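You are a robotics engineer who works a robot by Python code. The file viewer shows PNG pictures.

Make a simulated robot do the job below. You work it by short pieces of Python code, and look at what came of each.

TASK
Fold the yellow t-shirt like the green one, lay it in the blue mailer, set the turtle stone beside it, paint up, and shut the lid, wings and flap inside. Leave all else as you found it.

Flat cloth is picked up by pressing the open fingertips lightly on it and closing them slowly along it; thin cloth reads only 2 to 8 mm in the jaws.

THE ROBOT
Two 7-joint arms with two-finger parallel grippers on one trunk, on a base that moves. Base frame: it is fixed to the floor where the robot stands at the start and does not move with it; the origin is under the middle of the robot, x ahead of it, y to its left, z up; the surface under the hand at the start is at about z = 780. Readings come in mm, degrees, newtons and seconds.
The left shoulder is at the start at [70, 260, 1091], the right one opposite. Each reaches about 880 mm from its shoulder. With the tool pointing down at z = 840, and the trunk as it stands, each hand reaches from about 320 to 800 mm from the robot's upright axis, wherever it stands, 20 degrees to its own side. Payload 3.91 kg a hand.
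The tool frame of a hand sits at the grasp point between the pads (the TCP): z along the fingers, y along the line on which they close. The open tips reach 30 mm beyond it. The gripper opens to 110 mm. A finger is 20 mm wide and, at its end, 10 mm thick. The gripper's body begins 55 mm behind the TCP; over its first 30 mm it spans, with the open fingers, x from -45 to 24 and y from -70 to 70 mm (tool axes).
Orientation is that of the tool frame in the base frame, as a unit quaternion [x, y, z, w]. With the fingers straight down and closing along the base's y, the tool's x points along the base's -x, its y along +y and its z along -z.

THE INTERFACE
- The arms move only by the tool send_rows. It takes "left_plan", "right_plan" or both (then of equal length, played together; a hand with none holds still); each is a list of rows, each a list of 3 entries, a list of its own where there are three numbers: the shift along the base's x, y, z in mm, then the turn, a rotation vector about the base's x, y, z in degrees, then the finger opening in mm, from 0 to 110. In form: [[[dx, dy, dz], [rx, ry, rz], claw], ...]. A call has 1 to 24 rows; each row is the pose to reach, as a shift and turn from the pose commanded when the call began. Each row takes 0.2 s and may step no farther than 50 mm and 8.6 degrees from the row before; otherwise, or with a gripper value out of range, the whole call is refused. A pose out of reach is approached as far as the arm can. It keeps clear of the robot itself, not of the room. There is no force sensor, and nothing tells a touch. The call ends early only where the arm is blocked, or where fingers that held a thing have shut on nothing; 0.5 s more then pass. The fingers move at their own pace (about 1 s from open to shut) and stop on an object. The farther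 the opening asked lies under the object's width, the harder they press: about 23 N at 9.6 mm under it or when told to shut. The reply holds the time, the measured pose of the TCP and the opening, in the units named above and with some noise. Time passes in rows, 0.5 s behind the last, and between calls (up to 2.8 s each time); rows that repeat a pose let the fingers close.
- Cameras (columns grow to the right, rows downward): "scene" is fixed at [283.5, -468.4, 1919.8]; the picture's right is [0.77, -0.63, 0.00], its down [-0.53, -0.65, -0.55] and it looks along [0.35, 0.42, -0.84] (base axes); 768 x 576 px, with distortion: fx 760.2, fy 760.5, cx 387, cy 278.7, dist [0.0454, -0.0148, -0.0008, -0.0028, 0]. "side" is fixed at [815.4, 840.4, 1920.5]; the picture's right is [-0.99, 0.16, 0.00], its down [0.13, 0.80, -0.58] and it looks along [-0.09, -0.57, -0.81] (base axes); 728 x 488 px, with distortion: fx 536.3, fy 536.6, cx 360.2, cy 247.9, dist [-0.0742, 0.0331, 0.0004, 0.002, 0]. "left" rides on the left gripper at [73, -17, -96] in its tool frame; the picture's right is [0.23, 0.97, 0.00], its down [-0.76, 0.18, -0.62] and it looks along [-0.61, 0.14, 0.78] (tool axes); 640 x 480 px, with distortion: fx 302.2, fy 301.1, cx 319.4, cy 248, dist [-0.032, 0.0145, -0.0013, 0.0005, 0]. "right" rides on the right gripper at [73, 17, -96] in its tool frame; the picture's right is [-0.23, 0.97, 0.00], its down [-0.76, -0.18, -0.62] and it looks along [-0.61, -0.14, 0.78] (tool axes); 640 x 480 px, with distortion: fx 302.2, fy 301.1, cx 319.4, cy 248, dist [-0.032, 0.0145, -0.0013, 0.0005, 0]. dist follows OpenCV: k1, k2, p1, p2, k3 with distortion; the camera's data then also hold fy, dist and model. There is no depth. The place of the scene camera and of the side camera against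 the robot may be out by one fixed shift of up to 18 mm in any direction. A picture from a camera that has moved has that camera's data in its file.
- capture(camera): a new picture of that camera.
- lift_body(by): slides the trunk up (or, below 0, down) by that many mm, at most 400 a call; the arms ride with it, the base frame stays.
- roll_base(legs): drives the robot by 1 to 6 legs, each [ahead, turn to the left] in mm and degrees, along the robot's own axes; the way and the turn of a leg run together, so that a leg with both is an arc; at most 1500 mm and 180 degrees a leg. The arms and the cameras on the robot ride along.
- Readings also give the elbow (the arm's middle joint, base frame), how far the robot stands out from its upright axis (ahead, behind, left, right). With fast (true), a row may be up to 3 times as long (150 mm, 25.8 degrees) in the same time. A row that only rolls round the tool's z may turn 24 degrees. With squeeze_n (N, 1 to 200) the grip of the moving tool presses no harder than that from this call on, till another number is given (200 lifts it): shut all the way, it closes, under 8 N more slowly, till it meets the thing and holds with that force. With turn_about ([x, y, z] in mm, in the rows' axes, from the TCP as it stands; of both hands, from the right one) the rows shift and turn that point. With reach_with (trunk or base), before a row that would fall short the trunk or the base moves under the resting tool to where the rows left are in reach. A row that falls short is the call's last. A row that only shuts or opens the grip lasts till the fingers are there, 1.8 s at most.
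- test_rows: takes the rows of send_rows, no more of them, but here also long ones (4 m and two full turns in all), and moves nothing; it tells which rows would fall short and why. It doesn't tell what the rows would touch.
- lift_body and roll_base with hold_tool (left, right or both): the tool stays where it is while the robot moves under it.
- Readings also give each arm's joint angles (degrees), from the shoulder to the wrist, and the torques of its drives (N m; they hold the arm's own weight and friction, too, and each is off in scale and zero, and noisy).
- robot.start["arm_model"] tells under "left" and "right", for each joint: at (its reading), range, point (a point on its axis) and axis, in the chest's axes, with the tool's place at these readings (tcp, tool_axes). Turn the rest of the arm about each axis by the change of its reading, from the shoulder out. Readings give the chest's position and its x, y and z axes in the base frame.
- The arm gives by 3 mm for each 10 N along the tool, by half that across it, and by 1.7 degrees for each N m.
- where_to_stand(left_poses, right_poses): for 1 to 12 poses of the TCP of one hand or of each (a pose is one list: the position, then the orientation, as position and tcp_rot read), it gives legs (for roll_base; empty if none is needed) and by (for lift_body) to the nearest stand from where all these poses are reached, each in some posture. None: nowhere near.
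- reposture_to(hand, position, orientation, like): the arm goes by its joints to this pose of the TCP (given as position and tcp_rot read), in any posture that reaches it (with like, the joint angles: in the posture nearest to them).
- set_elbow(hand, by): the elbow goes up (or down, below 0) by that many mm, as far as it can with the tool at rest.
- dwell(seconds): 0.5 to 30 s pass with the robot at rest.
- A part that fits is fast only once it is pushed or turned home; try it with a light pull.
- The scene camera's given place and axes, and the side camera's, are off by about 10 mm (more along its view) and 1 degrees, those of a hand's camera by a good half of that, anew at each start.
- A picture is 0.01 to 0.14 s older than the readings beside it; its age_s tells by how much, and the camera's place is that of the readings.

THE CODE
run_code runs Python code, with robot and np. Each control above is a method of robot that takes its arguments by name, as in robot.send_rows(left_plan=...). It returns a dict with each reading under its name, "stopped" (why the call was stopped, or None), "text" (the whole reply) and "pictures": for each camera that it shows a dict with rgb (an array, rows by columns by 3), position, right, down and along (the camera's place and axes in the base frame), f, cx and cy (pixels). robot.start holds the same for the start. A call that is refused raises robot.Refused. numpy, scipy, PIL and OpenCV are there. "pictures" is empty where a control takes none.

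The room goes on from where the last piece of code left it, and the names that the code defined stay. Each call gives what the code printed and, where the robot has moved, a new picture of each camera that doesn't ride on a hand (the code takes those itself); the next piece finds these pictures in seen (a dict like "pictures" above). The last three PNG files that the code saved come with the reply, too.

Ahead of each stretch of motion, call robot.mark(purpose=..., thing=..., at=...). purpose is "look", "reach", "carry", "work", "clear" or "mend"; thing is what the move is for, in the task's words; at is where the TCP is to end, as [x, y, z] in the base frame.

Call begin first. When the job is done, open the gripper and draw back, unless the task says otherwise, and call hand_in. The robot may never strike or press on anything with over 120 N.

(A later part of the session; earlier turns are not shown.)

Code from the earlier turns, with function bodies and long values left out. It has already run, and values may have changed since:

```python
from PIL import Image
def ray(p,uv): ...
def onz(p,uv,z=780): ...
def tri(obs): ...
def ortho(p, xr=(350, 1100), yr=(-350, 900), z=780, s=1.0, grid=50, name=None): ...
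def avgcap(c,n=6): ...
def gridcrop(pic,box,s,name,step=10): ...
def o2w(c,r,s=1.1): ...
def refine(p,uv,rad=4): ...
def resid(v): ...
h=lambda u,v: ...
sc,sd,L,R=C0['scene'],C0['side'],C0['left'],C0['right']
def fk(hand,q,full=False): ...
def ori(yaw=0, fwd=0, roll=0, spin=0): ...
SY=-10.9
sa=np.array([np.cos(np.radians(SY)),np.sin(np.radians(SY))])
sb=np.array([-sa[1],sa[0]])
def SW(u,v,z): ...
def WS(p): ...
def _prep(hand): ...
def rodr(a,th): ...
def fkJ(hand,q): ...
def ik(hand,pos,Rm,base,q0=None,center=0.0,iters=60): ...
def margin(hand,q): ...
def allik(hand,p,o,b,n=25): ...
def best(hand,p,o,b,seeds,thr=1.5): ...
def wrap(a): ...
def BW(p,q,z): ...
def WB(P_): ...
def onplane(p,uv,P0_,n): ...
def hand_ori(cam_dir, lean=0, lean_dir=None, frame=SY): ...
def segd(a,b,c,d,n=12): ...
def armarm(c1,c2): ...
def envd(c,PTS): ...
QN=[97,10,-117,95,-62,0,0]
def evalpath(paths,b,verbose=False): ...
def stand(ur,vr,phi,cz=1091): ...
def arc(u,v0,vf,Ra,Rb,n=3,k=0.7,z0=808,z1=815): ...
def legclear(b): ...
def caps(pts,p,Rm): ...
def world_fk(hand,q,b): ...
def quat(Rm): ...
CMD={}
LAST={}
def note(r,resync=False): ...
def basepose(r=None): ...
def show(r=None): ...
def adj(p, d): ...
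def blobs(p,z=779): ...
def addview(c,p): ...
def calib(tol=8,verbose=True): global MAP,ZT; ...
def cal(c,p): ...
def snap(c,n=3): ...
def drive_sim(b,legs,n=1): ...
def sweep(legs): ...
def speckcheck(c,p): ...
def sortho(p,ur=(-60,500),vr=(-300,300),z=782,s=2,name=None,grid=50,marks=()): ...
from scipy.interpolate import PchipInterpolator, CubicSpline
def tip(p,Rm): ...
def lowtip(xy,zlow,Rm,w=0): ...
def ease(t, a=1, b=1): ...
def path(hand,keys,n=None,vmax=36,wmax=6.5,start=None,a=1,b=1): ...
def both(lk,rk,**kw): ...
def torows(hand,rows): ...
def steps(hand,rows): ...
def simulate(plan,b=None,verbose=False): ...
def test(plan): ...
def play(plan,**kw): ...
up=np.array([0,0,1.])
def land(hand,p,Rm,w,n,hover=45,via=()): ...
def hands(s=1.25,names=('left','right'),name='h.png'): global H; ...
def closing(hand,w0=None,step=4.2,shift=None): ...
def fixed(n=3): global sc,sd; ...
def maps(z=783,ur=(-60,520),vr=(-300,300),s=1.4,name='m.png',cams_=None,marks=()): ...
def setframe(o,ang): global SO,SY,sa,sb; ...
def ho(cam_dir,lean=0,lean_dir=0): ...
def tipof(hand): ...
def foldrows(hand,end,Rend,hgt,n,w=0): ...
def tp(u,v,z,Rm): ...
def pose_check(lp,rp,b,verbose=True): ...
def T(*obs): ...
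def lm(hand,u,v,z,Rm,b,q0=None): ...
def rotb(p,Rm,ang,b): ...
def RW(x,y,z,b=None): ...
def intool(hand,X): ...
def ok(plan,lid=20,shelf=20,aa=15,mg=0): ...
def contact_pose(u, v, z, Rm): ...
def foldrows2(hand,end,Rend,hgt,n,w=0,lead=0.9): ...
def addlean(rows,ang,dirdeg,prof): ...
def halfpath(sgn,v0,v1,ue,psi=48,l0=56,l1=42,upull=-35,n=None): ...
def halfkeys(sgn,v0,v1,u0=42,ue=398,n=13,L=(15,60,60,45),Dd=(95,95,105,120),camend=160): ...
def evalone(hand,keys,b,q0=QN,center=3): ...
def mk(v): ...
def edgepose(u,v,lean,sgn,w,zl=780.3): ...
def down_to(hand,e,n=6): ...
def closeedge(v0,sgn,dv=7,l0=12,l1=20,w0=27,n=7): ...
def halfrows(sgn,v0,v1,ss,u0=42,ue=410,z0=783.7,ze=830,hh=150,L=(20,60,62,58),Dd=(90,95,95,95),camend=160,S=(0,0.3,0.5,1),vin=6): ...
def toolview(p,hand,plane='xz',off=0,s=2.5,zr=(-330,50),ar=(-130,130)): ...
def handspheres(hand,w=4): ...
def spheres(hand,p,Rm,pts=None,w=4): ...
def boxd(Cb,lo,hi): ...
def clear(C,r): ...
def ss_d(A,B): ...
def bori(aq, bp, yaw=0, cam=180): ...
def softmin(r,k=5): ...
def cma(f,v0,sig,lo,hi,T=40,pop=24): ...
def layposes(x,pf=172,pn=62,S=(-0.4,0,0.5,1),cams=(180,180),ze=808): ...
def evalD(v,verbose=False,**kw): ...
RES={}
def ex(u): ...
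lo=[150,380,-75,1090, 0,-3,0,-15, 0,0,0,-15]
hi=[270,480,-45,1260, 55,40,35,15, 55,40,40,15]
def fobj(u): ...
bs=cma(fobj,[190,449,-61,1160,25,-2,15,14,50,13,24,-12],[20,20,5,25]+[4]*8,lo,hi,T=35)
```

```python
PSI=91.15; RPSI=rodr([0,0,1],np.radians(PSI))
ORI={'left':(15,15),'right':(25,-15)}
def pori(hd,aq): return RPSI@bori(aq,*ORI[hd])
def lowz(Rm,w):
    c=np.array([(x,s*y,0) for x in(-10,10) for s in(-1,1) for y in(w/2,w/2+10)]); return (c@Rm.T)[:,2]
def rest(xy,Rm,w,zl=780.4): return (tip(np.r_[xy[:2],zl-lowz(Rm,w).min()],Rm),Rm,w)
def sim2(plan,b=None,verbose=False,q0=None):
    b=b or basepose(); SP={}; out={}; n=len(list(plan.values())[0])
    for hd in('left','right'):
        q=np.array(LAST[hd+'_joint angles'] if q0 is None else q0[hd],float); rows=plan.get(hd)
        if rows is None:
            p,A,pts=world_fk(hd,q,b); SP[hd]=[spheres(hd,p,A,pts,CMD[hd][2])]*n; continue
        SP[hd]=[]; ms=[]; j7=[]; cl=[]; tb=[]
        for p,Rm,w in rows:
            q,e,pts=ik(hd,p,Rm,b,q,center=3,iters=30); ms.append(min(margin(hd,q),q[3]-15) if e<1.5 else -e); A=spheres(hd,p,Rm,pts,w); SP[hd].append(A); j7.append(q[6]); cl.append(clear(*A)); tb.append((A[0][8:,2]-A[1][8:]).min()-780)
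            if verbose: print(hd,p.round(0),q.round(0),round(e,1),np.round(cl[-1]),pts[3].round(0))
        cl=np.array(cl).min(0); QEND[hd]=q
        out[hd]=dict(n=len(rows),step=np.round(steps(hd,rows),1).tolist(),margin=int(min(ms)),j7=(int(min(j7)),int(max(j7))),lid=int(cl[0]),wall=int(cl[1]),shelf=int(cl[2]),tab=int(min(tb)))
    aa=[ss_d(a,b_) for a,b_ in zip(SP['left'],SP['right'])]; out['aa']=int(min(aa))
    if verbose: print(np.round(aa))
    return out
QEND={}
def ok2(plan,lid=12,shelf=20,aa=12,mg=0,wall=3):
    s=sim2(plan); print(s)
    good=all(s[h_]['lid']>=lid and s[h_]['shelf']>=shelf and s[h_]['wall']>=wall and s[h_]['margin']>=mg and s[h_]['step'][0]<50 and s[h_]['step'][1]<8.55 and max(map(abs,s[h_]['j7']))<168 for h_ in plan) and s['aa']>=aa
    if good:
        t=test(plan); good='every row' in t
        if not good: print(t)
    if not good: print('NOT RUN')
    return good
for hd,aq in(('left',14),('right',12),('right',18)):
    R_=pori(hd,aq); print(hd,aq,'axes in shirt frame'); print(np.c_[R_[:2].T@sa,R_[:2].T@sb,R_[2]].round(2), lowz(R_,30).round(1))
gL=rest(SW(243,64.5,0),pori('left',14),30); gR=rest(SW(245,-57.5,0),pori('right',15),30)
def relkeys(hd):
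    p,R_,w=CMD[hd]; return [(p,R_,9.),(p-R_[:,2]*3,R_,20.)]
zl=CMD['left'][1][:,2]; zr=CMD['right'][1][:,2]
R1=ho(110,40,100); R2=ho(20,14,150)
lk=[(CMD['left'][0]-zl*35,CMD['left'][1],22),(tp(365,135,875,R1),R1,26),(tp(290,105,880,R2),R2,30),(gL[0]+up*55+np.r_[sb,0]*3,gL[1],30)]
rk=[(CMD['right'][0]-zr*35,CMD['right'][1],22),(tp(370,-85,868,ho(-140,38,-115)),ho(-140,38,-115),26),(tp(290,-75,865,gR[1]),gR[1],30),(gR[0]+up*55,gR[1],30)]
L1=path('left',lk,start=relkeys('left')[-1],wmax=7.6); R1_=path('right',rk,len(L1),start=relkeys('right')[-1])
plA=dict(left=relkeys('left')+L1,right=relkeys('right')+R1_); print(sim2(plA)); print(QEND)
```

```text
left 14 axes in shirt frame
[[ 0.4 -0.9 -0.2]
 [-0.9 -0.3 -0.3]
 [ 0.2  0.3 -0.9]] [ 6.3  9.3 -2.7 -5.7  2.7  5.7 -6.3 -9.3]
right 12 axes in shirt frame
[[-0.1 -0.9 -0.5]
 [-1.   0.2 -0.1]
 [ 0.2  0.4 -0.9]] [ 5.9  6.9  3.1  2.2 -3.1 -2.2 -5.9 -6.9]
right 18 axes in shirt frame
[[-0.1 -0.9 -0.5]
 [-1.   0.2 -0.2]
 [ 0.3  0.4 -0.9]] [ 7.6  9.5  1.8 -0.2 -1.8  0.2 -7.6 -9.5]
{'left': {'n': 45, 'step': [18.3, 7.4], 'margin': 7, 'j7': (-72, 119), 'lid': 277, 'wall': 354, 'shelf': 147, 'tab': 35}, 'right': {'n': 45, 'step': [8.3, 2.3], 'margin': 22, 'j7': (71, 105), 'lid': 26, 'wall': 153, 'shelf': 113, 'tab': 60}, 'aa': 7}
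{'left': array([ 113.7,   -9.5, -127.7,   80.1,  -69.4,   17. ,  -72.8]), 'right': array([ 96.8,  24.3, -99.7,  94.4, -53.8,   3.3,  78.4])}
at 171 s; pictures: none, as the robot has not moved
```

```python
def spin(hand,keys,n,start=None):
    # keys: (s,u,v,z,cam,lean_u,lean_v,w) smooth in all parameters
    K=np.array(keys,float); f=PchipInterpolator(K[:,0],K[:,1:]); t=np.arange(1,n+1)/n; s=0.72*t+0.28*ease(t); rows=[]
    for u,v,z,cam,lu,lv,w in f(s):
        Rm=ho(cam,np.hypot(lu,lv),np.degrees(np.arctan2(lv,lu))); rows.append((tp(u,v,z,Rm),Rm,float(w)))
    return rows
def par(p,Rm,w,camnear=0):
    t=p+30*Rm[:,2]; b_=-Rm[:,2]; ln=np.degrees(np.arccos(b_[2])); d=np.degrees(np.arctan2(b_[1],b_[0]))-SY
    a=np.radians(SY+d); R0_=rodr([-np.sin(a),np.cos(a),0],np.radians(-ln))@Rm; cam=np.degrees(np.arctan2(R0_[1,0],R0_[0,0]))-SY; cam=camnear+wrap(cam-camnear)
    return [*WS(t),t[2],cam,ln*np.cos(np.radians(d)),ln*np.sin(np.radians(d)),w]
a0=par(*relkeys('left')[-1],160); a1=par(gL[0]+up*45,gL[1],30,-75); b0=par(*relkeys('right')[-1],-160); b1=par(gR[0]+up*45,gR[1],30,-105)
print(np.round([a0,a1,b0,b1]))
n=34
L1=spin('left',[[0,*a0],[0.13,404,132,848,148,-5,50,24],[0.45,345,135,885,65,-6,22,30],[0.75,275,100,875,-18,-11,0,30],[1,*a1]],n)
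R1_=spin('right',[[0,*b0],[0.13,418,-74,848,-157,-19,-37,24],[0.45,350,-88,872,-135,-16,-32,30],[0.75,275,-78,862,-115,-14,-28,30],[1,*b1]],n)
plA=dict(left=relkeys('left')+L1,right=relkeys('right')+R1_); print(sim2(plA,verbose=True))
```

```text
45.  -57.  834.  -99.  -13.  -26.   30.]]
left [991. 576. 841.] [  85.   11. -110.   23.  -34.   63.  118.] 0.0 [487. 529. 417.] [ 725.  800. 1047.]
left [991. 578. 843.] [  85.   12. -110.   25.  -33.   62.  119.] 0.0 [484. 528. 422.] [ 726.  807. 1049.]
left [992. 584. 847.] [  86.   13. -110.   27.  -32.   62.  119.] 0.0 [489. 533. 426.] [ 727.  814. 1055.]
left [992. 590. 852.] [  87.   14. -111.   28.  -32.   61.  117.] 0.0 [493. 538. 429.] [ 728.  822. 1060.]
left [993. 596. 857.] [  88.   15. -111.   30.  -33.   60.  115.] 0.0 [498. 543. 428.] [ 729.  829. 1067.]
left [993. 601. 861.] [  89.   16. -112.   32.  -33.   60.  113.] 0.0 [501. 547. 426.] [ 729.  834. 1073.]
left [992. 604. 866.] [  90.   17. -113.   34.  -34.   59.  110.] 0.0 [502. 549. 422.] [ 729.  839. 1080.]
left [991. 604. 871.] [  91.   17. -113.   36.  -35.   57.  107.] 0.0 [501. 549. 416.] [ 729.  842. 1088.]
left [988. 605. 876.] [  93.   18. -114.   39.  -35.   55.  102.] 0.0 [500. 548. 408.] [ 729.  846. 1098.]
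left [985. 605. 881.] [  95.   19. -115.   42.  -36.   52.   97.] 0.0 [498. 547. 398.] [ 729.  851. 1109.]
left [979. 605. 887.] [  97.   19. -116.   46.  -37.   50.   91.] 0.0 [496. 546. 387.] [ 728.  855. 1121.]
left [973. 605. 893.] [  99.   19. -117.   50.  -39.   47.   84.] 0.0 [494. 545. 374.] [ 726.  858. 1135.]
left [966. 605. 898.] [ 101.   20. -119.   53.  -40.   45.   76.] 0.0 [493. 544. 361.] [ 725.  859. 1148.]
left [959. 605. 903.] [ 103.   19. -120.   56.  -42.   42.   68.] 0.0 [493. 544. 346.] [ 722.  859. 1161.]
left [951. 605. 907.] [ 105.   19. -121.   60.  -43.   40.   59.] 0.0 [493. 545. 332.] [ 720.  857. 1173.]
left [943. 605. 910.] [ 107.   19. -121.   62.  -45.   37.   50.] 0.0 [492. 546. 318.] [ 718.  855. 1183.]
left [935. 605. 912.] [ 108.   18. -122.   65.  -48.   35.   41.] 0.0 [486. 546. 305.] [ 716.  851. 1192.]
left [928. 605. 913.] [ 109.   17. -122.   67.  -50.   33.   33.] 0.0 [478. 540. 293.] [ 714.  848. 1198.]
left [920. 603. 913.] [ 110.   17. -121.   69.  -51.   31.   25.] 0.0 [469. 533. 281.] [ 713.  845. 1204.]
left [911. 601. 913.] [ 111.   16. -121.   72.  -53.   28.   17.] 0.0 [453. 523. 269.] [ 711.  841. 1209.]
left [901. 597. 912.] [ 111.   16. -121.   74.  -55.   25.    9.] 0.0 [436. 506. 256.] [ 710.  836. 1214.]
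left [891. 593. 911.] [ 112.   15. -121.   77.  -56.   23.    2.] 0.0 [420. 490. 243.] [ 708.  830. 1219.]
left [882. 588. 910.] [ 113.   13. -121.   79.  -58.   21.   -5.] 0.0 [406. 476. 230.] [ 706.  823. 1223.]
left [873. 583. 909.] [ 113.   12. -121.   81.  -59.   19.  -12.] 0.0 [396. 465. 217.] [ 704.  813. 1227.]
left [864. 579. 907.] [ 114.   10. -121.   82.  -60.   18.  -19.] 0.0 [388. 456. 205.] [ 702.  803. 1230.]
left [857. 574. 906.] [ 114.    9. -121.   83.  -61.   17.  -25.] 0.0 [379. 447. 193.] [ 700.  792. 1233.]
left [851. 570. 904.] [ 115.    7. -122.   84.  -63.   16.  -31.] 0.0 [369. 437. 183.] [ 698.  780. 1235.]
left [845. 565. 901.] [ 115.    5. -122.   84.  -63.   16.  -37.] 0.0 [361. 428. 174.] [ 695.  768. 1237.]
left [839. 561. 897.] [ 115.    3. -123.   84.  -64.   16.  -42.] 0.0 [354. 421. 167.] [ 692.  755. 1237.]
left [834. 557. 893.] [ 115.    1. -124.   84.  -65.   16.  -47.] 0.0 [344. 415. 162.] [ 690.  743. 1236.]
left [830. 553. 888.] [ 115.   -1. -124.   84.  -66.   15.  -52.] 0.0 [331. 411. 158.] [ 687.  731. 1234.]
left [826. 549. 883.] [ 114.   -3. -125.   83.  -67.   15.  -56.] 0.0 [318. 405. 156.] [ 684.  719. 1232.]
left [822. 545. 878.] [ 114.   -5. -126.   82.  -67.   16.  -61.] 0.0 [306. 389. 155.] [ 681.  707. 1229.]
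left [819. 541. 873.] [ 113.   -7. -126.   81.  -68.   16.  -65.] 0.0 [294. 374. 155.] [ 678.  696. 1225.]
left [816. 537. 868.] [ 113.   -8. -127.   80.  -69.   16.  -69.] 0.0 [283. 361. 156.] [ 675.  685. 1220.]
left [813. 533. 863.] [ 112.  -10. -128.   79.  -69.   16.  -73.] 0.0 [273. 349. 158.] [ 673.  675. 1215.]
right [962. 382. 842.] [ 85.   8. -91.  37. -49.  22. 103.] 0.0 [ 50. 159. 190.] [ 610.  224. 1062.]
right [961. 380. 844.] [ 86.   9. -91.  38. -49.  22. 104.] 0.0 [ 47. 158. 189.] [ 609.  221. 1063.]
right [961. 376. 849.] [ 86.   9. -91.  38. -49.  23. 103.] 0.0 [ 47. 162. 185.] [ 609.  220. 1068.]
right [961. 372. 855.] [ 87.   9. -92.  37. -50.  24. 103.] 0.0 [ 46. 165. 181.] [ 609.  219. 1072.]
right [961. 367. 860.] [ 88.   9. -93.  37. -50.  25. 103.] 0.0 [ 46. 169. 175.] [ 609.  217. 1077.]
right [960. 363. 865.] [ 89.   9. -93.  37. -50.  26. 103.] 0.0 [ 46. 172. 169.] [ 608.  216. 1081.]
right [960. 360. 869.] [ 89.   9. -94.  37. -51.  27. 102.] 0.0 [ 47. 176. 164.] [ 608.  216. 1085.]
right [959. 358. 873.] [ 90.  10. -95.  37. -51.  27. 102.] 0.0 [ 48. 179. 160.] [ 608.  216. 1089.]
right [957. 357. 876.] [ 90.  10. -95.  38. -51.  27. 101.] 0.0 [ 48. 180. 155.] [ 607.  212. 1093.]
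right [952. 356. 880.] [ 91.  11. -95.  41. -51.  26. 100.] 0.0 [ 47. 180. 151.] [ 605.  205. 1096.]
right [947. 355. 883.] [ 91.  13. -95.  44. -52.  25. 100.] 0.0 [ 45. 180. 146.] [ 602.  196. 1099.]
right [940. 354. 886.] [ 92.  14. -95.  48. -52.  23.  99.] 0.0 [ 43. 180. 142.] [ 598.  187. 1102.]
right [931. 354. 889.] [ 92.  16. -95.  52. -52.  22.  98.] 0.0 [ 41. 180. 138.] [ 594.  177. 1106.]
right [923. 355. 892.] [ 93.  17. -95.  56. -53.  20.  98.] 0.0 [ 41. 181. 134.] [ 590.  168. 1109.]
right [913. 355. 894.] [ 93.  19. -95.  60. -53.  19.  97.] 0.0 [ 42. 182. 130.] [ 586.  160. 1112.]
right [904. 356. 895.] [ 94.  20. -95.  63. -53.  18.  96.] 0.0 [ 44. 183. 127.] [ 582.  152. 1115.]
right [896. 358. 896.] [ 94.  21. -95.  66. -53.  16.  96.] 0.0 [ 46. 185. 125.] [ 579.  146. 1118.]
right [888. 359. 896.] [ 95.  22. -96.  69. -53.  16.  95.] 0.0 [ 48. 186. 123.] [ 576.  141. 1120.]
right [880. 361. 896.] [ 95.  23. -96.  72. -53.  14.  94.] 0.0 [ 50. 188. 122.] [ 573.  137. 1122.]
right [871. 363. 896.] [ 95.  23. -96.  74. -53.  13.  94.] 0.0 [ 53. 189. 122.] [ 571.  132. 1124.]
right [862. 366. 895.] [ 96.  24. -97.  77. -53.  12.  93.] 0.0 [ 56. 190. 121.] [ 568.  128. 1125.]
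right [853. 369. 894.] [ 96.  25. -97.  80. -53.  11.  93.] 0.0 [ 58. 191. 121.] [ 566.  124. 1127.]
right [845. 372. 893.] [ 96.  25. -97.  82. -53.  10.  92.] 0.0 [ 60. 193. 121.] [ 564.  121. 1128.]
right [837. 375. 892.] [ 97.  26. -97.  85. -53.   9.  91.] 0.0 [ 63. 192. 121.] [ 562.  119. 1129.]
right [830. 378. 890.] [ 97.  26. -98.  87. -53.   8.  91.] 0.0 [ 65. 192. 121.] [ 561.  118. 1131.]
right [824. 380. 889.] [ 97.  26. -98.  88. -53.   8.  90.] 0.0 [ 67. 192. 122.] [ 560.  117. 1132.]
right [819. 383. 887.] [ 97.  26. -98.  89. -53.   7.  89.] 0.0 [ 69. 192. 123.] [ 560.  116. 1132.]
right [815. 385. 885.] [ 97.  26. -99.  90. -53.   7.  87.] 0.0 [ 71. 192. 124.] [ 560.  117. 1133.]
right [811. 388. 883.] [ 97.  26. -99.  91. -53.   6.  86.] 0.0 [ 72. 192. 126.] [ 560.  117. 1133.]
right [807. 391. 880.] [ 97.  26. -99.  92. -53.   5.  85.] 0.0 [ 72. 192. 129.] [ 561.  118. 1132.]
right [804. 394. 877.] [ 97.  26. -99.  93. -53.   5.  84.] 0.0 [ 72. 192. 131.] [ 562.  119. 1131.]
right [802. 397. 873.] [  97.   25. -100.   93.  -53.    4.   83.] 0.0 [ 71. 193. 134.] [ 563.  120. 1130.]
right [799. 400. 870.] [  97.   25. -100.   94.  -53.    4.   82.] 0.0 [ 71. 193. 137.] [ 564.  122. 1129.]
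right [798. 402. 866.] [  96.   25. -100.   94.  -53.    3.   80.] 0.0 [ 70. 192. 140.] [ 565.  123. 1128.]
right [796. 405. 863.] [  96.   25. -100.   94.  -53.    3.   79.] 0.0 [ 70. 191. 143.] [ 566.  125. 1126.]
right [795. 408. 860.] [  96.   24. -100.   94.  -53.    3.   78.] 0.0 [ 69. 189. 146.] [ 567.  127. 1124.]
[134. 131. 141. 151. 161. 170. 176. 178. 180. 183. 185. 188. 191. 195. 198. 198. 195. 193. 188. 182. 169. 154. 141. 130. 121. 110. 100.  92.  85.  79.  74.
  68.  50.  34.  19.   5.]
{'left': {'n': 36, 'step': [10.8, 10.6], 'margin': 7, 'j7': (-72, 119), 'lid': 272, 'wall': 348, 'shelf': 154, 'tab': 35}, 'right': {'n': 36, 'step': [9.4, 2.7], 'margin': 21, 'j7': (77, 103), 'lid': 41, 'wall': 158, 'shelf': 120, 'tab': 60}, 'aa': 5}
at 171 s; pictures: none, as the robot has not moved
```

```python
b=basepose()
def pairinfo(eL,eR,b):
    A={}
    for hd,e in(('left',eL),('right',eR)):
        q,er,pts=ik(hd,e[0],e[1],b,QEND[hd],center=3); A[hd]=spheres(hd,e[0],e[1],pts,e[2]); mg=margin(hd,q)
    D=np.linalg.norm(A['left'][0][:,None]-A['right'][0][None],axis=2)-A['left'][1][:,None]-A['right'][1][None]; i,j=np.unravel_index(D.argmin(),D.shape)
    return round(D.min()),((A['left'][0][i]-eL[0])@eL[1]).round(0),((A['right'][0][j]-eR[0])@eR[1]).round(0)
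for aL in(0,7,14):
    for aR in(15,22,30):
        print(aL,aR,pairinfo(rest(SW(243,65,0),pori('left',aL),30),rest(SW(245,-60,0),pori('right',aR),30),b))
```

```text
0 15 (22, array([  85.,  -17., -108.]), array([-41., -18., -59.]))
0 22 (27, array([  85.,  -17., -108.]), array([-20., -66., -59.]))
0 30 (31, array([  85.,  -17., -108.]), array([-20., -66., -59.]))
7 15 (13, array([  85.,  -17., -108.]), array([-41., -18., -59.]))
7 22 (22, array([  85.,  -17., -108.]), array([-41., -18., -59.]))
7 30 (27, array([  85.,  -17., -108.]), array([-20., -66., -59.]))
14 15 (7, array([  85.,  -17., -108.]), array([-41., -18., -59.]))
14 22 (12, array([  85.,  -17., -108.]), array([-41., -18., -59.]))
14 30 (22, array([  85.,  -17., -108.]), array([-41., -18., -59.]))
at 171 s; pictures: none, as the robot has not moved
```

```python
gL=rest(SW(243,65,0),pori('left',6),30); gR=rest(SW(245,-60,0),pori('right',22),30)
a1=par(gL[0]+up*45,gL[1],30,-75); b1=par(gR[0]+up*45,gR[1],30,-105)
n=42
KL=[[0,*a0],[0.12,404,130,847,144,-5,50,24],[0.45,345,135,885,58,-5,22,30],[0.75,275,102,875,-20,-7,0,30],[1,*a1]]
KR=[[0,*b0],[0.12,418,-74,848,-157,-19,-37,24],[0.45,350,-88,872,-135,-18,-32,30],[0.75,275,-80,862,-113,-19,-28,30],[1,*b1]]
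L1=spin('left',KL,n); R1_=spin('right',KR,n)
plA=dict(left=relkeys('left')+L1,right=relkeys('right')+R1_); print(sim2(plA))
p1={k:v[:24] for k,v in plA.items()}
robot.mark(purpose='reach',thing='yellow t-shirt',at=[float(x) for x in gL[0]])
if ok2(p1): play(p1)
hands(); maps(800,ur=(150,520),vr=(-200,250),s=1.8)
```

```text
{'left': {'n': 44, 'step': [8.5, 8.2], 'margin': 7, 'j7': (-81, 119), 'lid': 268, 'wall': 351, 'shelf': 151, 'tab': 35}, 'right': {'n': 44, 'step': [7.7, 2.2], 'margin': 21, 'j7': (76, 103), 'lid': 38, 'wall': 158, 'shelf': 125, 'tab': 60}, 'aa': 23}
{'left': {'n': 24, 'step': [7.4, 8.2], 'margin': 7, 'j7': (10, 119), 'lid': 453, 'wall': 522, 'shelf': 268, 'tab': 35}, 'right': {'n': 24, 'step': [7.4, 2.2], 'margin': 21, 'j7': (93, 103), 'lid': 38, 'wall': 158, 'shelf': 125, 'tab': 60}, 'aa': 130}
t 177.7 stopped None base [ 228.9  592.6  -11.7 1092.5]
left [913.6 602.2 912.7] dev [ 0.1  0.8 -0.2] [0.  0.1 0.1] w 28.7 q [ 113.   15. -127.   70.  -48.   33.   15.] elb [708.0, 833.0, 1218.0] tq [25.94, -0.72, 6.35, -3.9, 0.57, 0.05, -0.24]
right [871.5 363.2 895.5] dev [-0.3  0.3  0.1] [-0.2  0.1  0.2] w 29.4 q [ 94.  25. -95.  77. -53.   9.  94.] elb [566.9, 125.0, 1118.0] tq [30.36, -0.32, 10.19, -0.81, 1.64, 0.11, 0.07]
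at 178 s; pictures: scene, side, h.png, m.png
```

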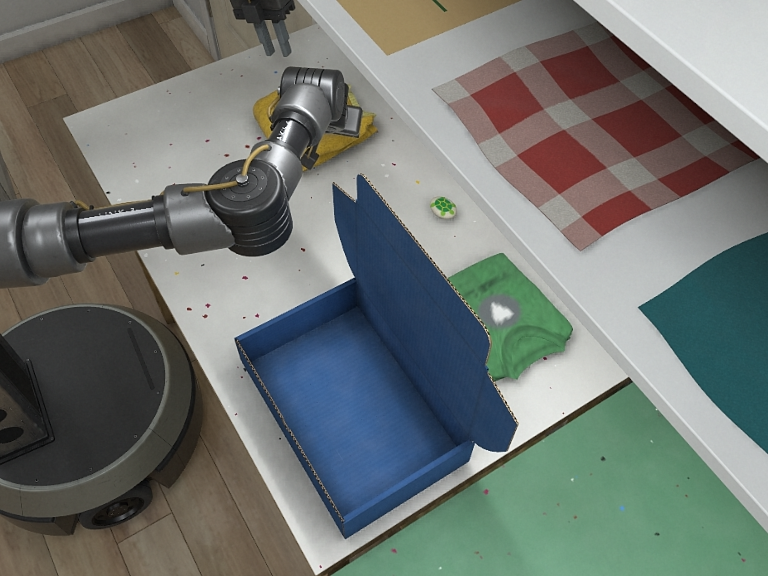

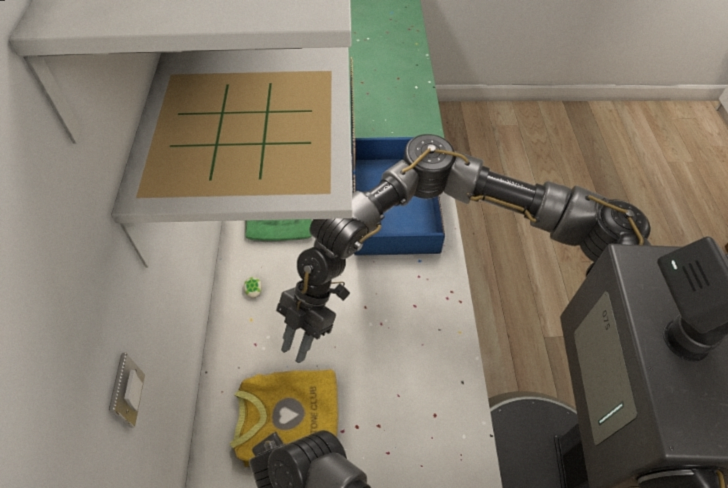

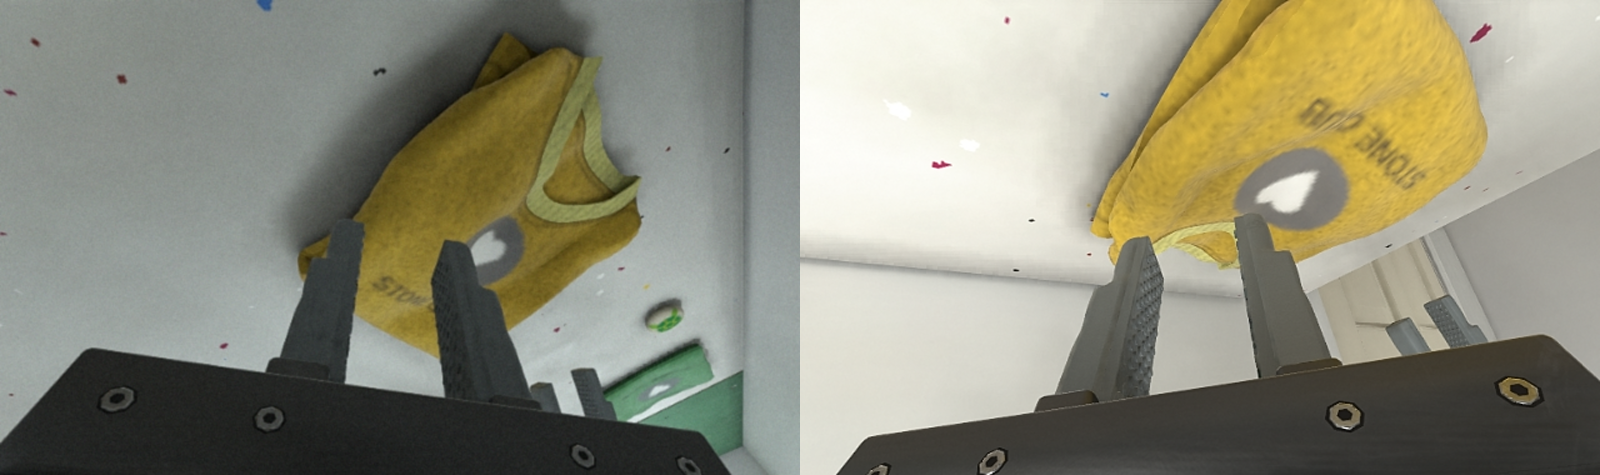

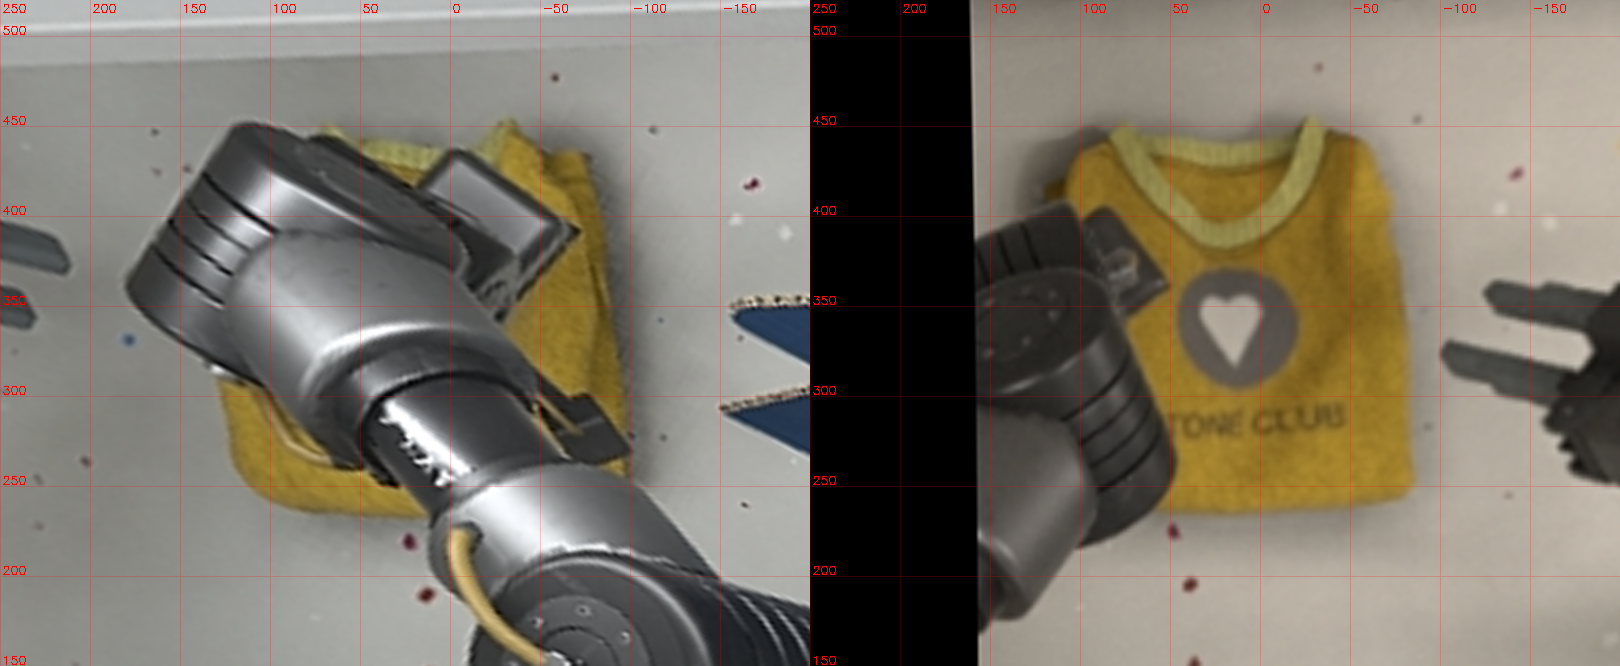

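```python
ims=[]
for z in(805,820,835):
    ims.append(np.vstack([sortho(p,(210,470),(-110,140),z,1.6) for p in (sd,H['right'])]))
Image.fromarray(np.hstack(ims)).save('z.png')
```

```text
at 178 s; pictures: z.png
```

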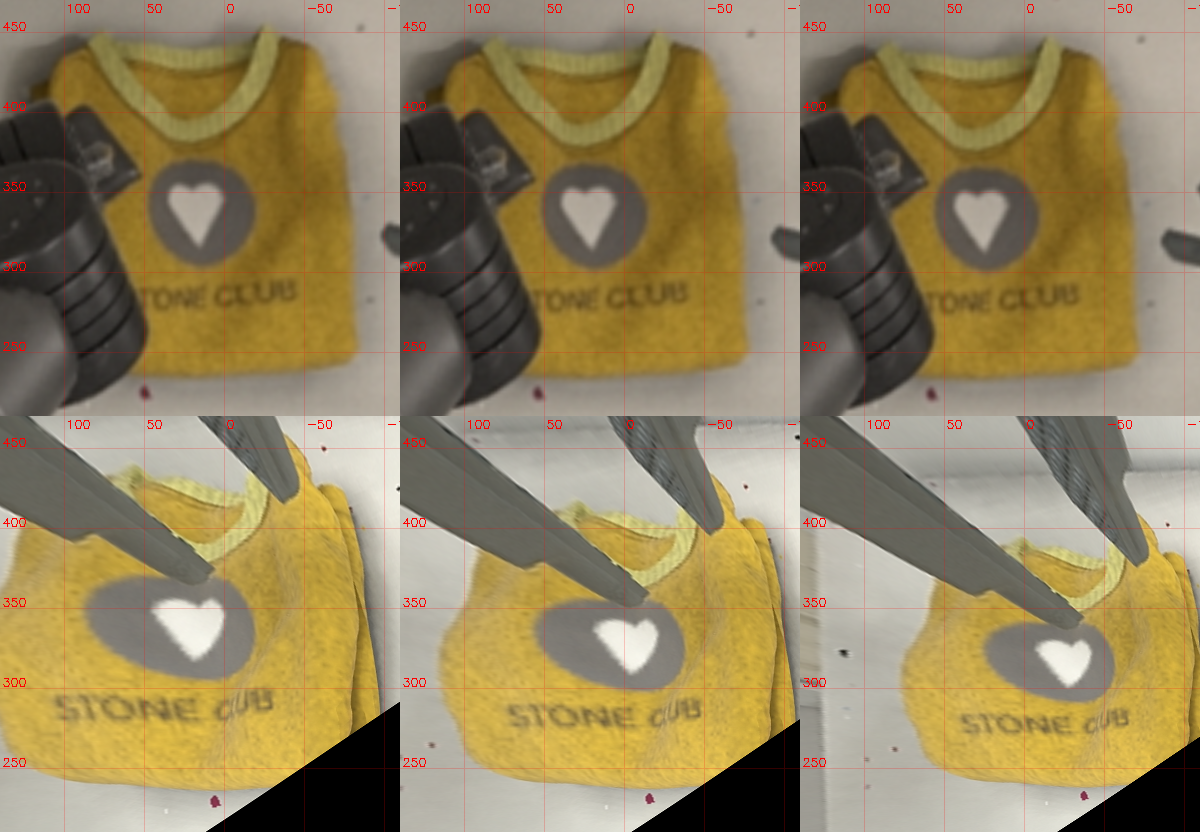

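```python
gL=rest(SW(242,65,0),pori('left',6),32,781); gR=rest(SW(247,-59,0),pori('right',22),32,780.6)
def cont(hd,K,g,n):
    c=par(*CMD[hd],K[2][4]); e=par(*g,K[-1][4]); m=list(K[3][1:]); m[2]=max(m[2],870); h=list(e); h[2]+=48; h[6]=32
    h2=list(e); h2[2]+=14
    return [[0,*c],[0.42,*m],[0.74,*h],[0.9,*h2],[1,*e]]
def spin2(keys,n,a=0,b=1,mix=0.3):
    K=np.array(keys,float); f=PchipInterpolator(K[:,0],K[:,1:]); t=np.arange(1,n+1)/n; s=(1-mix)*t+mix*ease(t,a,b); s[-1]=1; rows=[]
    for u,v,z,cam,lu,lv,w in f(s):
        Rm=ho(cam,np.hypot(lu,lv),np.degrees(np.arctan2(lv,lu))); rows.append((tp(u,v,z,Rm),Rm,float(w)))
    return rows
kl=cont('left',KL,gL,24); kr=cont('right',KR,gR,24); kl[1][0]=kr[1][0]=0.36; kl[2][0]=kr[2][0]=0.72
print(np.round(kl)); print(np.round(kr))
p1=dict(left=spin2(kl,24,1,1,0.1),right=spin2(kr,24,1,1,0.1))
if ok2(p1): play(p1)
hands(); maps(800,ur=(150,520),vr=(-200,250),s=1.8)
```

```text
[[  0. 327. 131. 884.  37.  -5.  16.  30.]
 [  0. 275. 102. 875. -20.  -7.   0.  30.]
 [  1. 242.  65. 836. -71.  -5. -15.  32.]
 [  1. 242.  65. 802. -71.  -5. -15.  32.]
 [  1. 242.  65. 788. -71.  -5. -15.  32.]]
[[   0.  330.  -87.  871. -129.  -18.  -31.   30.]
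 [   0.  275.  -80.  870. -113.  -19.  -28.   30.]
 [   1.  247.  -59.  840.  -97.  -19.  -27.   32.]
 [   1.  247.  -59.  806.  -97.  -19.  -27.   32.]
 [   1.  247.  -59.  792.  -97.  -19.  -27.   32.]]
{'left': {'n': 24, 'step': [10.0, 8.8], 'margin': 11, 'j7': (-81, 8), 'lid': 263, 'wall': 342, 'shelf': 144, 'tab': 73}, 'right': {'n': 24, 'step': [8.8, 2.6], 'margin': 31, 'j7': (72, 93), 'lid': 50, 'wall': 141, 'shelf': 122, 'tab': 56}, 'aa': 20}
NOT RUN
at 178 s; pictures: h.png, m.png
```

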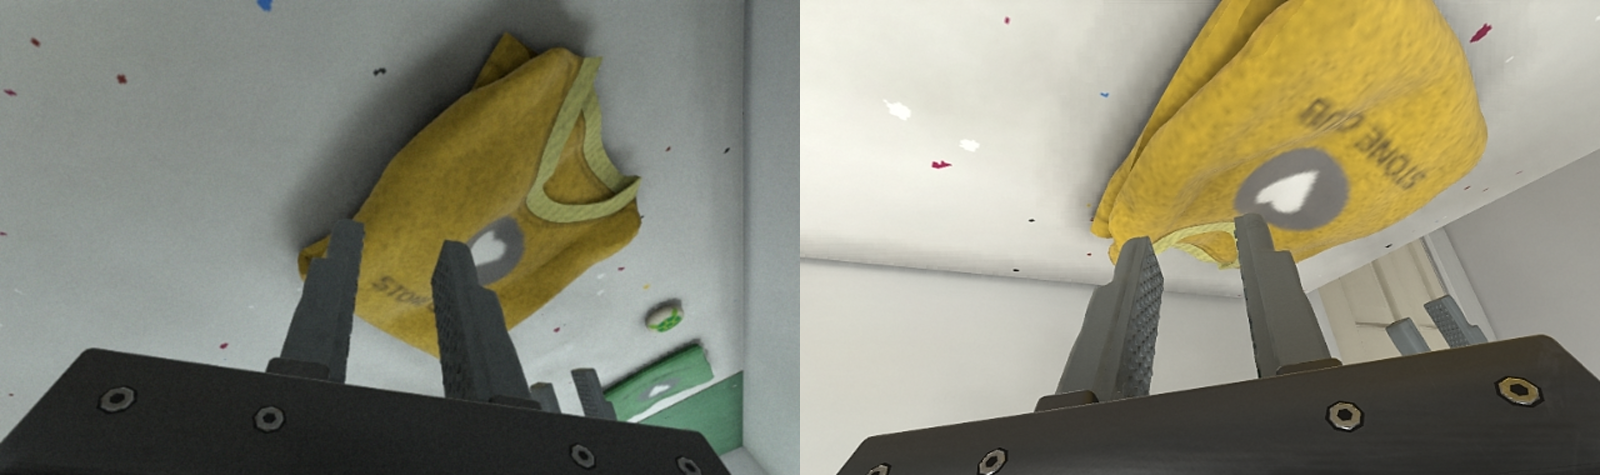

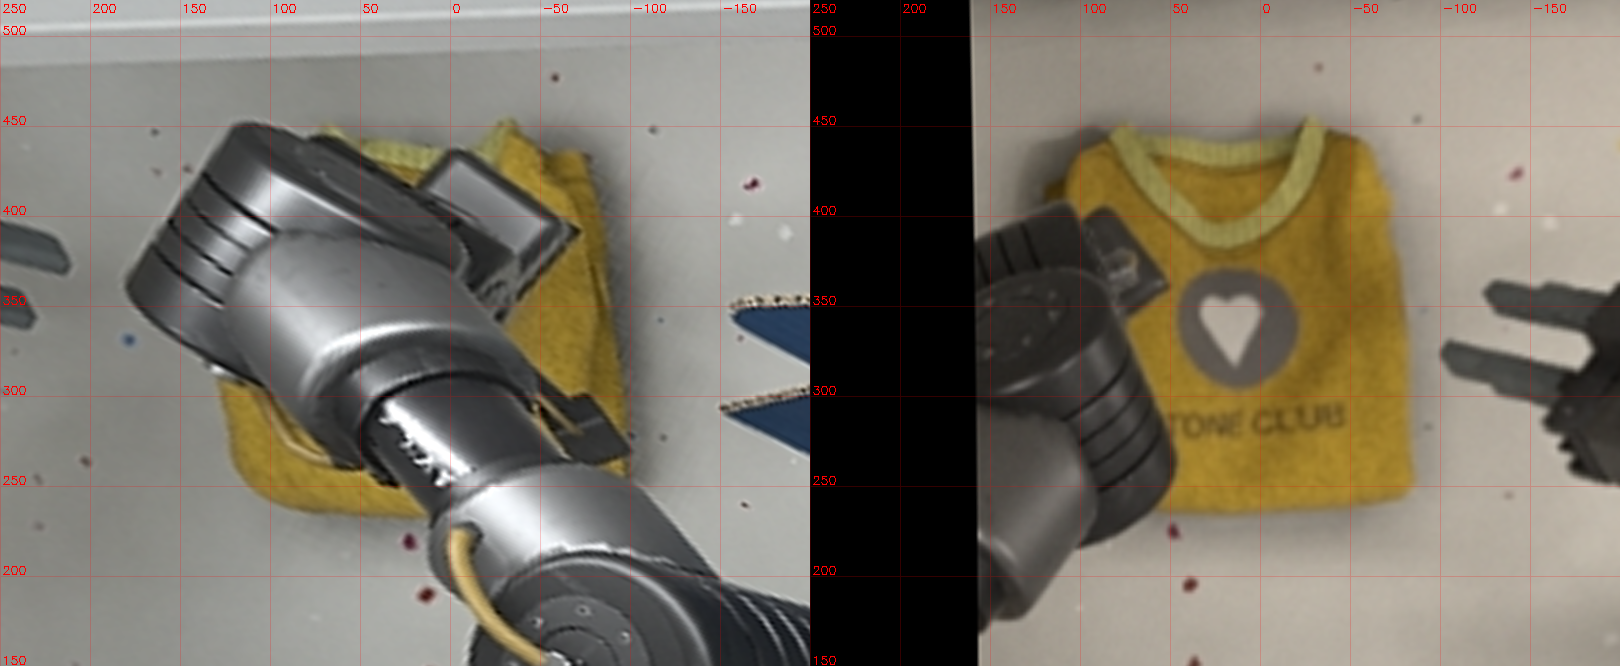

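```python
kl[1][0]=kr[1][0]=0.39; kl[2][0]=kr[2][0]=0.76; kl[3][0]=kr[3][0]=0.91
p1=dict(left=spin2(kl,24,1,1,0.0),right=spin2(kr,24,1,1,0.0))
if ok2(p1): play(p1)
hands(); maps(800,ur=(150,520),vr=(-200,250),s=1.8)
```

```text
{'left': {'n': 24, 'step': [10.5, 8.1], 'margin': 11, 'j7': (-81, 8), 'lid': 263, 'wall': 342, 'shelf': 143, 'tab': 73}, 'right': {'n': 24, 'step': [10.8, 2.4], 'margin': 31, 'j7': (72, 93), 'lid': 49, 'wall': 142, 'shelf': 122, 'tab': 56}, 'aa': 20}
t 182.8 stopped None base [ 228.4  592.6  -11.7 1092.9]
left [816.  533.8 817.1] dev [-0.2  0.3  0.7] [0.  0.1 0.2] w 31.9 q [ 105.  -11. -130.   69.  -70.   22.  -81.] elb [681.0, 665.0, 1171.0] tq [23.17, 2.76, 4.66, -2.75, -0.19, -0.11, -0.26]
right [793.8 406.8 817.6] dev [0.1 0.6 0.3] [ 0.1 -0.3  0.1] w 32.5 q [  90.   26. -102.   98.  -46.   -9.   73.] elb [562.0, 115.0, 1089.0] tq [25.54, 0.55, 10.11, 0.29, 1.25, -0.1, 0.02]
at 183 s; pictures: scene, side, h.png, m.png
```

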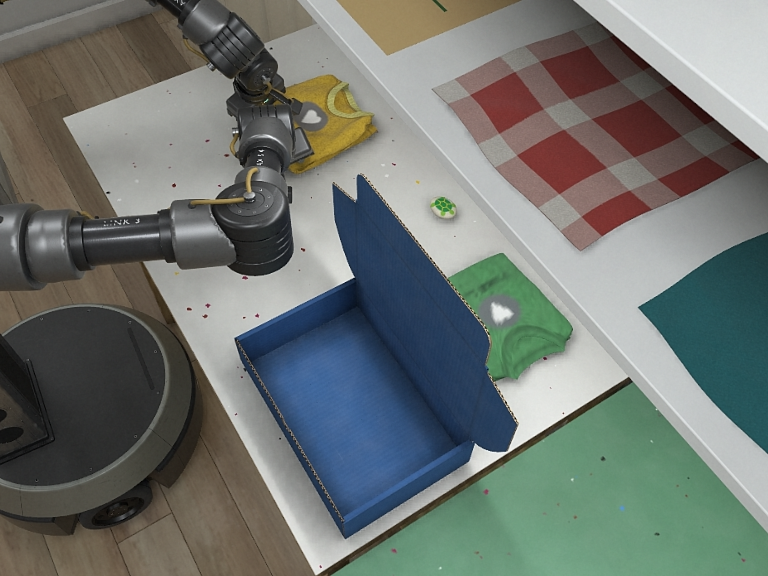

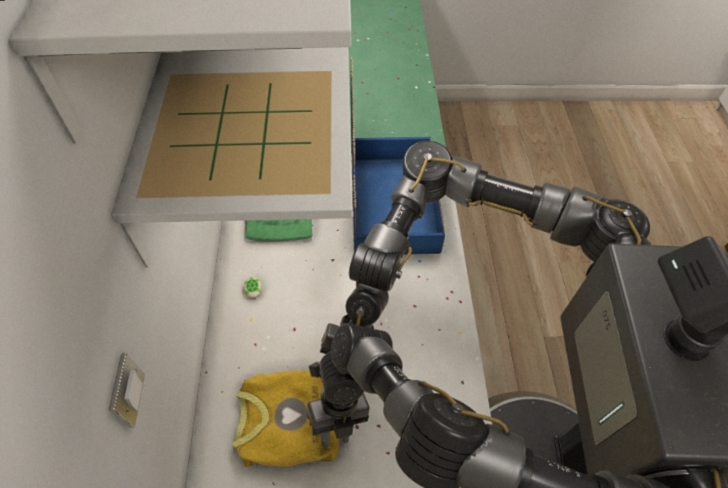

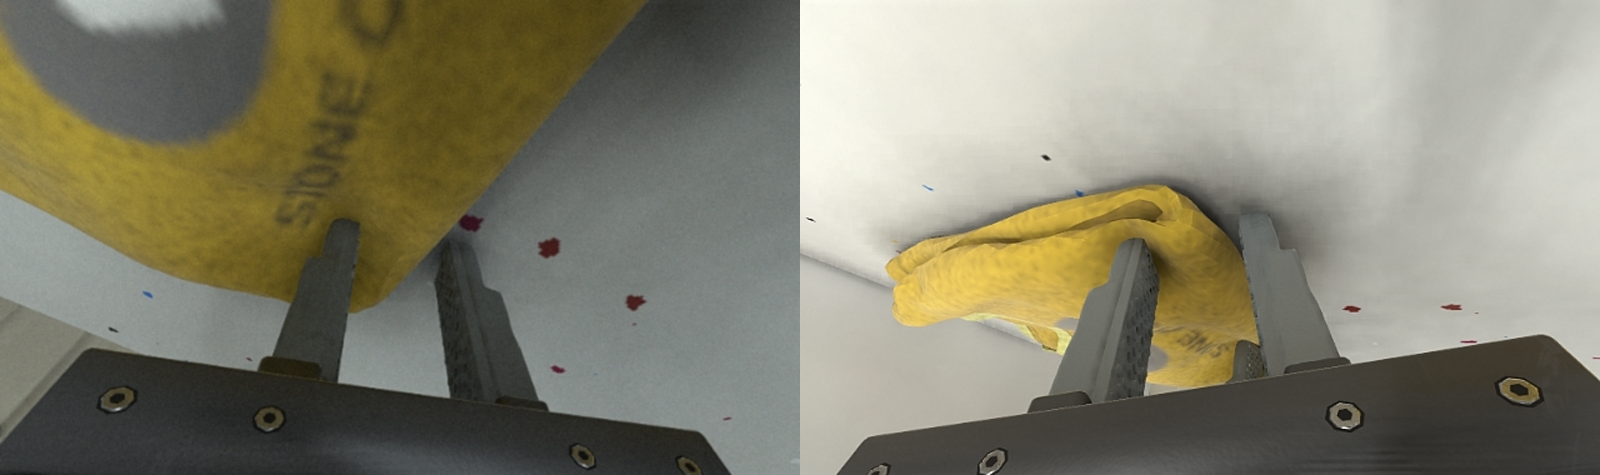

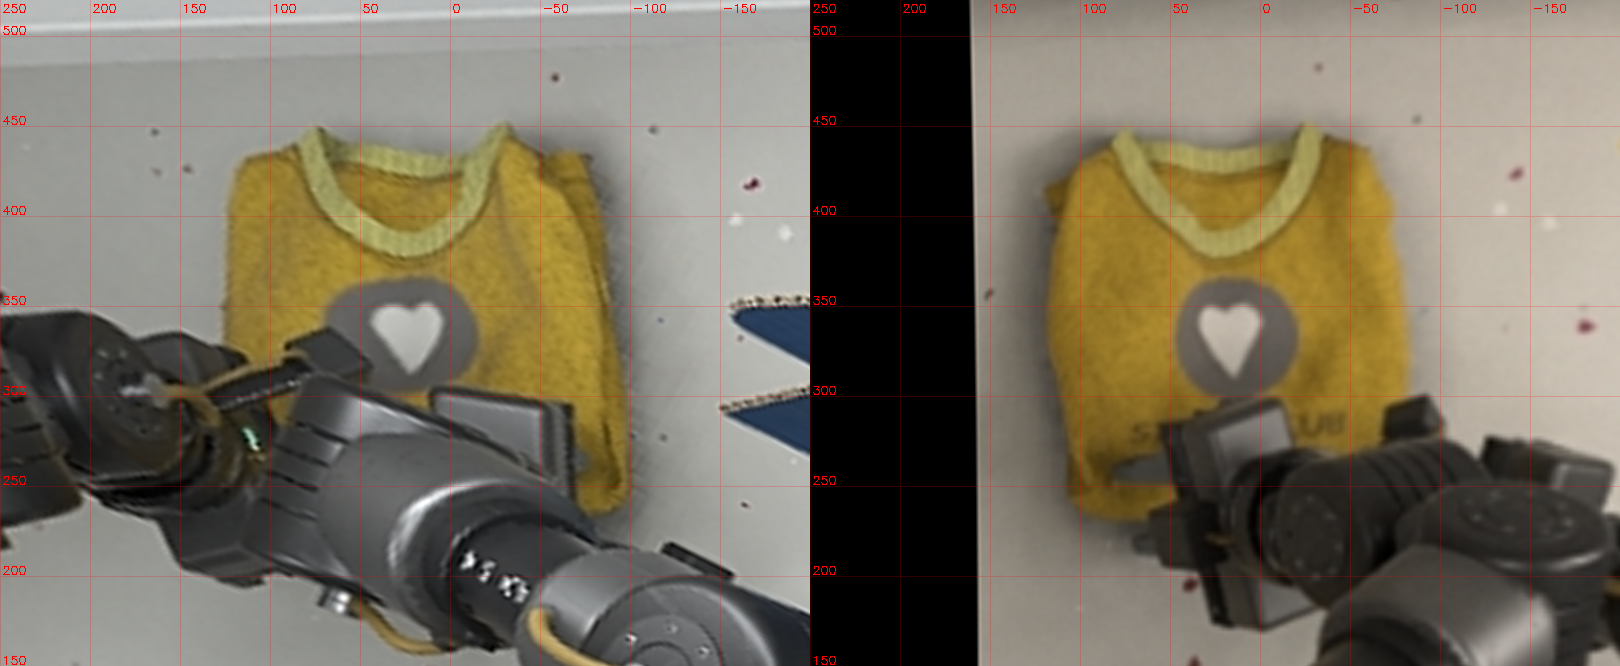

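```python
def closefold(u,v,Rm,du,zl,w0=32,n=8):
    rows=[rest(SW(u+du*k/n,v,0),Rm,w0*(1-k/n),zl) for k in range(1,n+1)]
    # stop sinking once the jaws would be at about 8 mm
    zmin=rest(SW(u,v,0),Rm,8,zl)[0][2]
    rows=[(np.r_[p[:2],max(p[2],zmin)],R_,w) for p,R_,w in rows]
    return rows+[rows[-1]]
p1=dict(left=closefold(242,65,gL[1],4,780.8),right=closefold(247,-59,gR[1],4,780.5))
robot.mark(purpose='reach',thing='yellow t-shirt',at=[float(x) for x in p1['left'][-1][0]])
if ok2(p1): play(p1)
hands(); maps(800,ur=(150,520),vr=(-200,250),s=1.8)
```

```text
{'left': {'n': 9, 'step': [0.7, 0.0], 'margin': 11, 'j7': (-83, -81), 'lid': 263, 'wall': 342, 'shelf': 191, 'tab': 71}, 'right': {'n': 9, 'step': [0.8, 0.0], 'margin': 34, 'j7': (70, 72), 'lid': 55, 'wall': 136, 'shelf': 186, 'tab': 52}, 'aa': 20}
t 191.2 stopped None base [ 227.4  592.8  -11.7 1093. ]
left [818.8 533.  817.2] dev [-1.4  0.1  3. ] [0. 0. 0.] w 8.1 q [ 105.  -12. -131.   68.  -69.   22.  -82.] elb [680.0, 663.0, 1170.0] tq [21.31, 2.41, 3.48, -2.89, -0.09, -0.23, -0.3]
right [796.3 406.2 817.5] dev [-1.4  0.7  3.4] [-0.  -0.2  0. ] w 8.9 q [  91.   26. -103.   97.  -46.   -8.   73.] elb [563.0, 117.0, 1092.0] tq [22.83, 0.16, 7.47, 0.34, 0.3, 0.17, 0.1]
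at 192 s; pictures: scene, side, h.png, m.png
```

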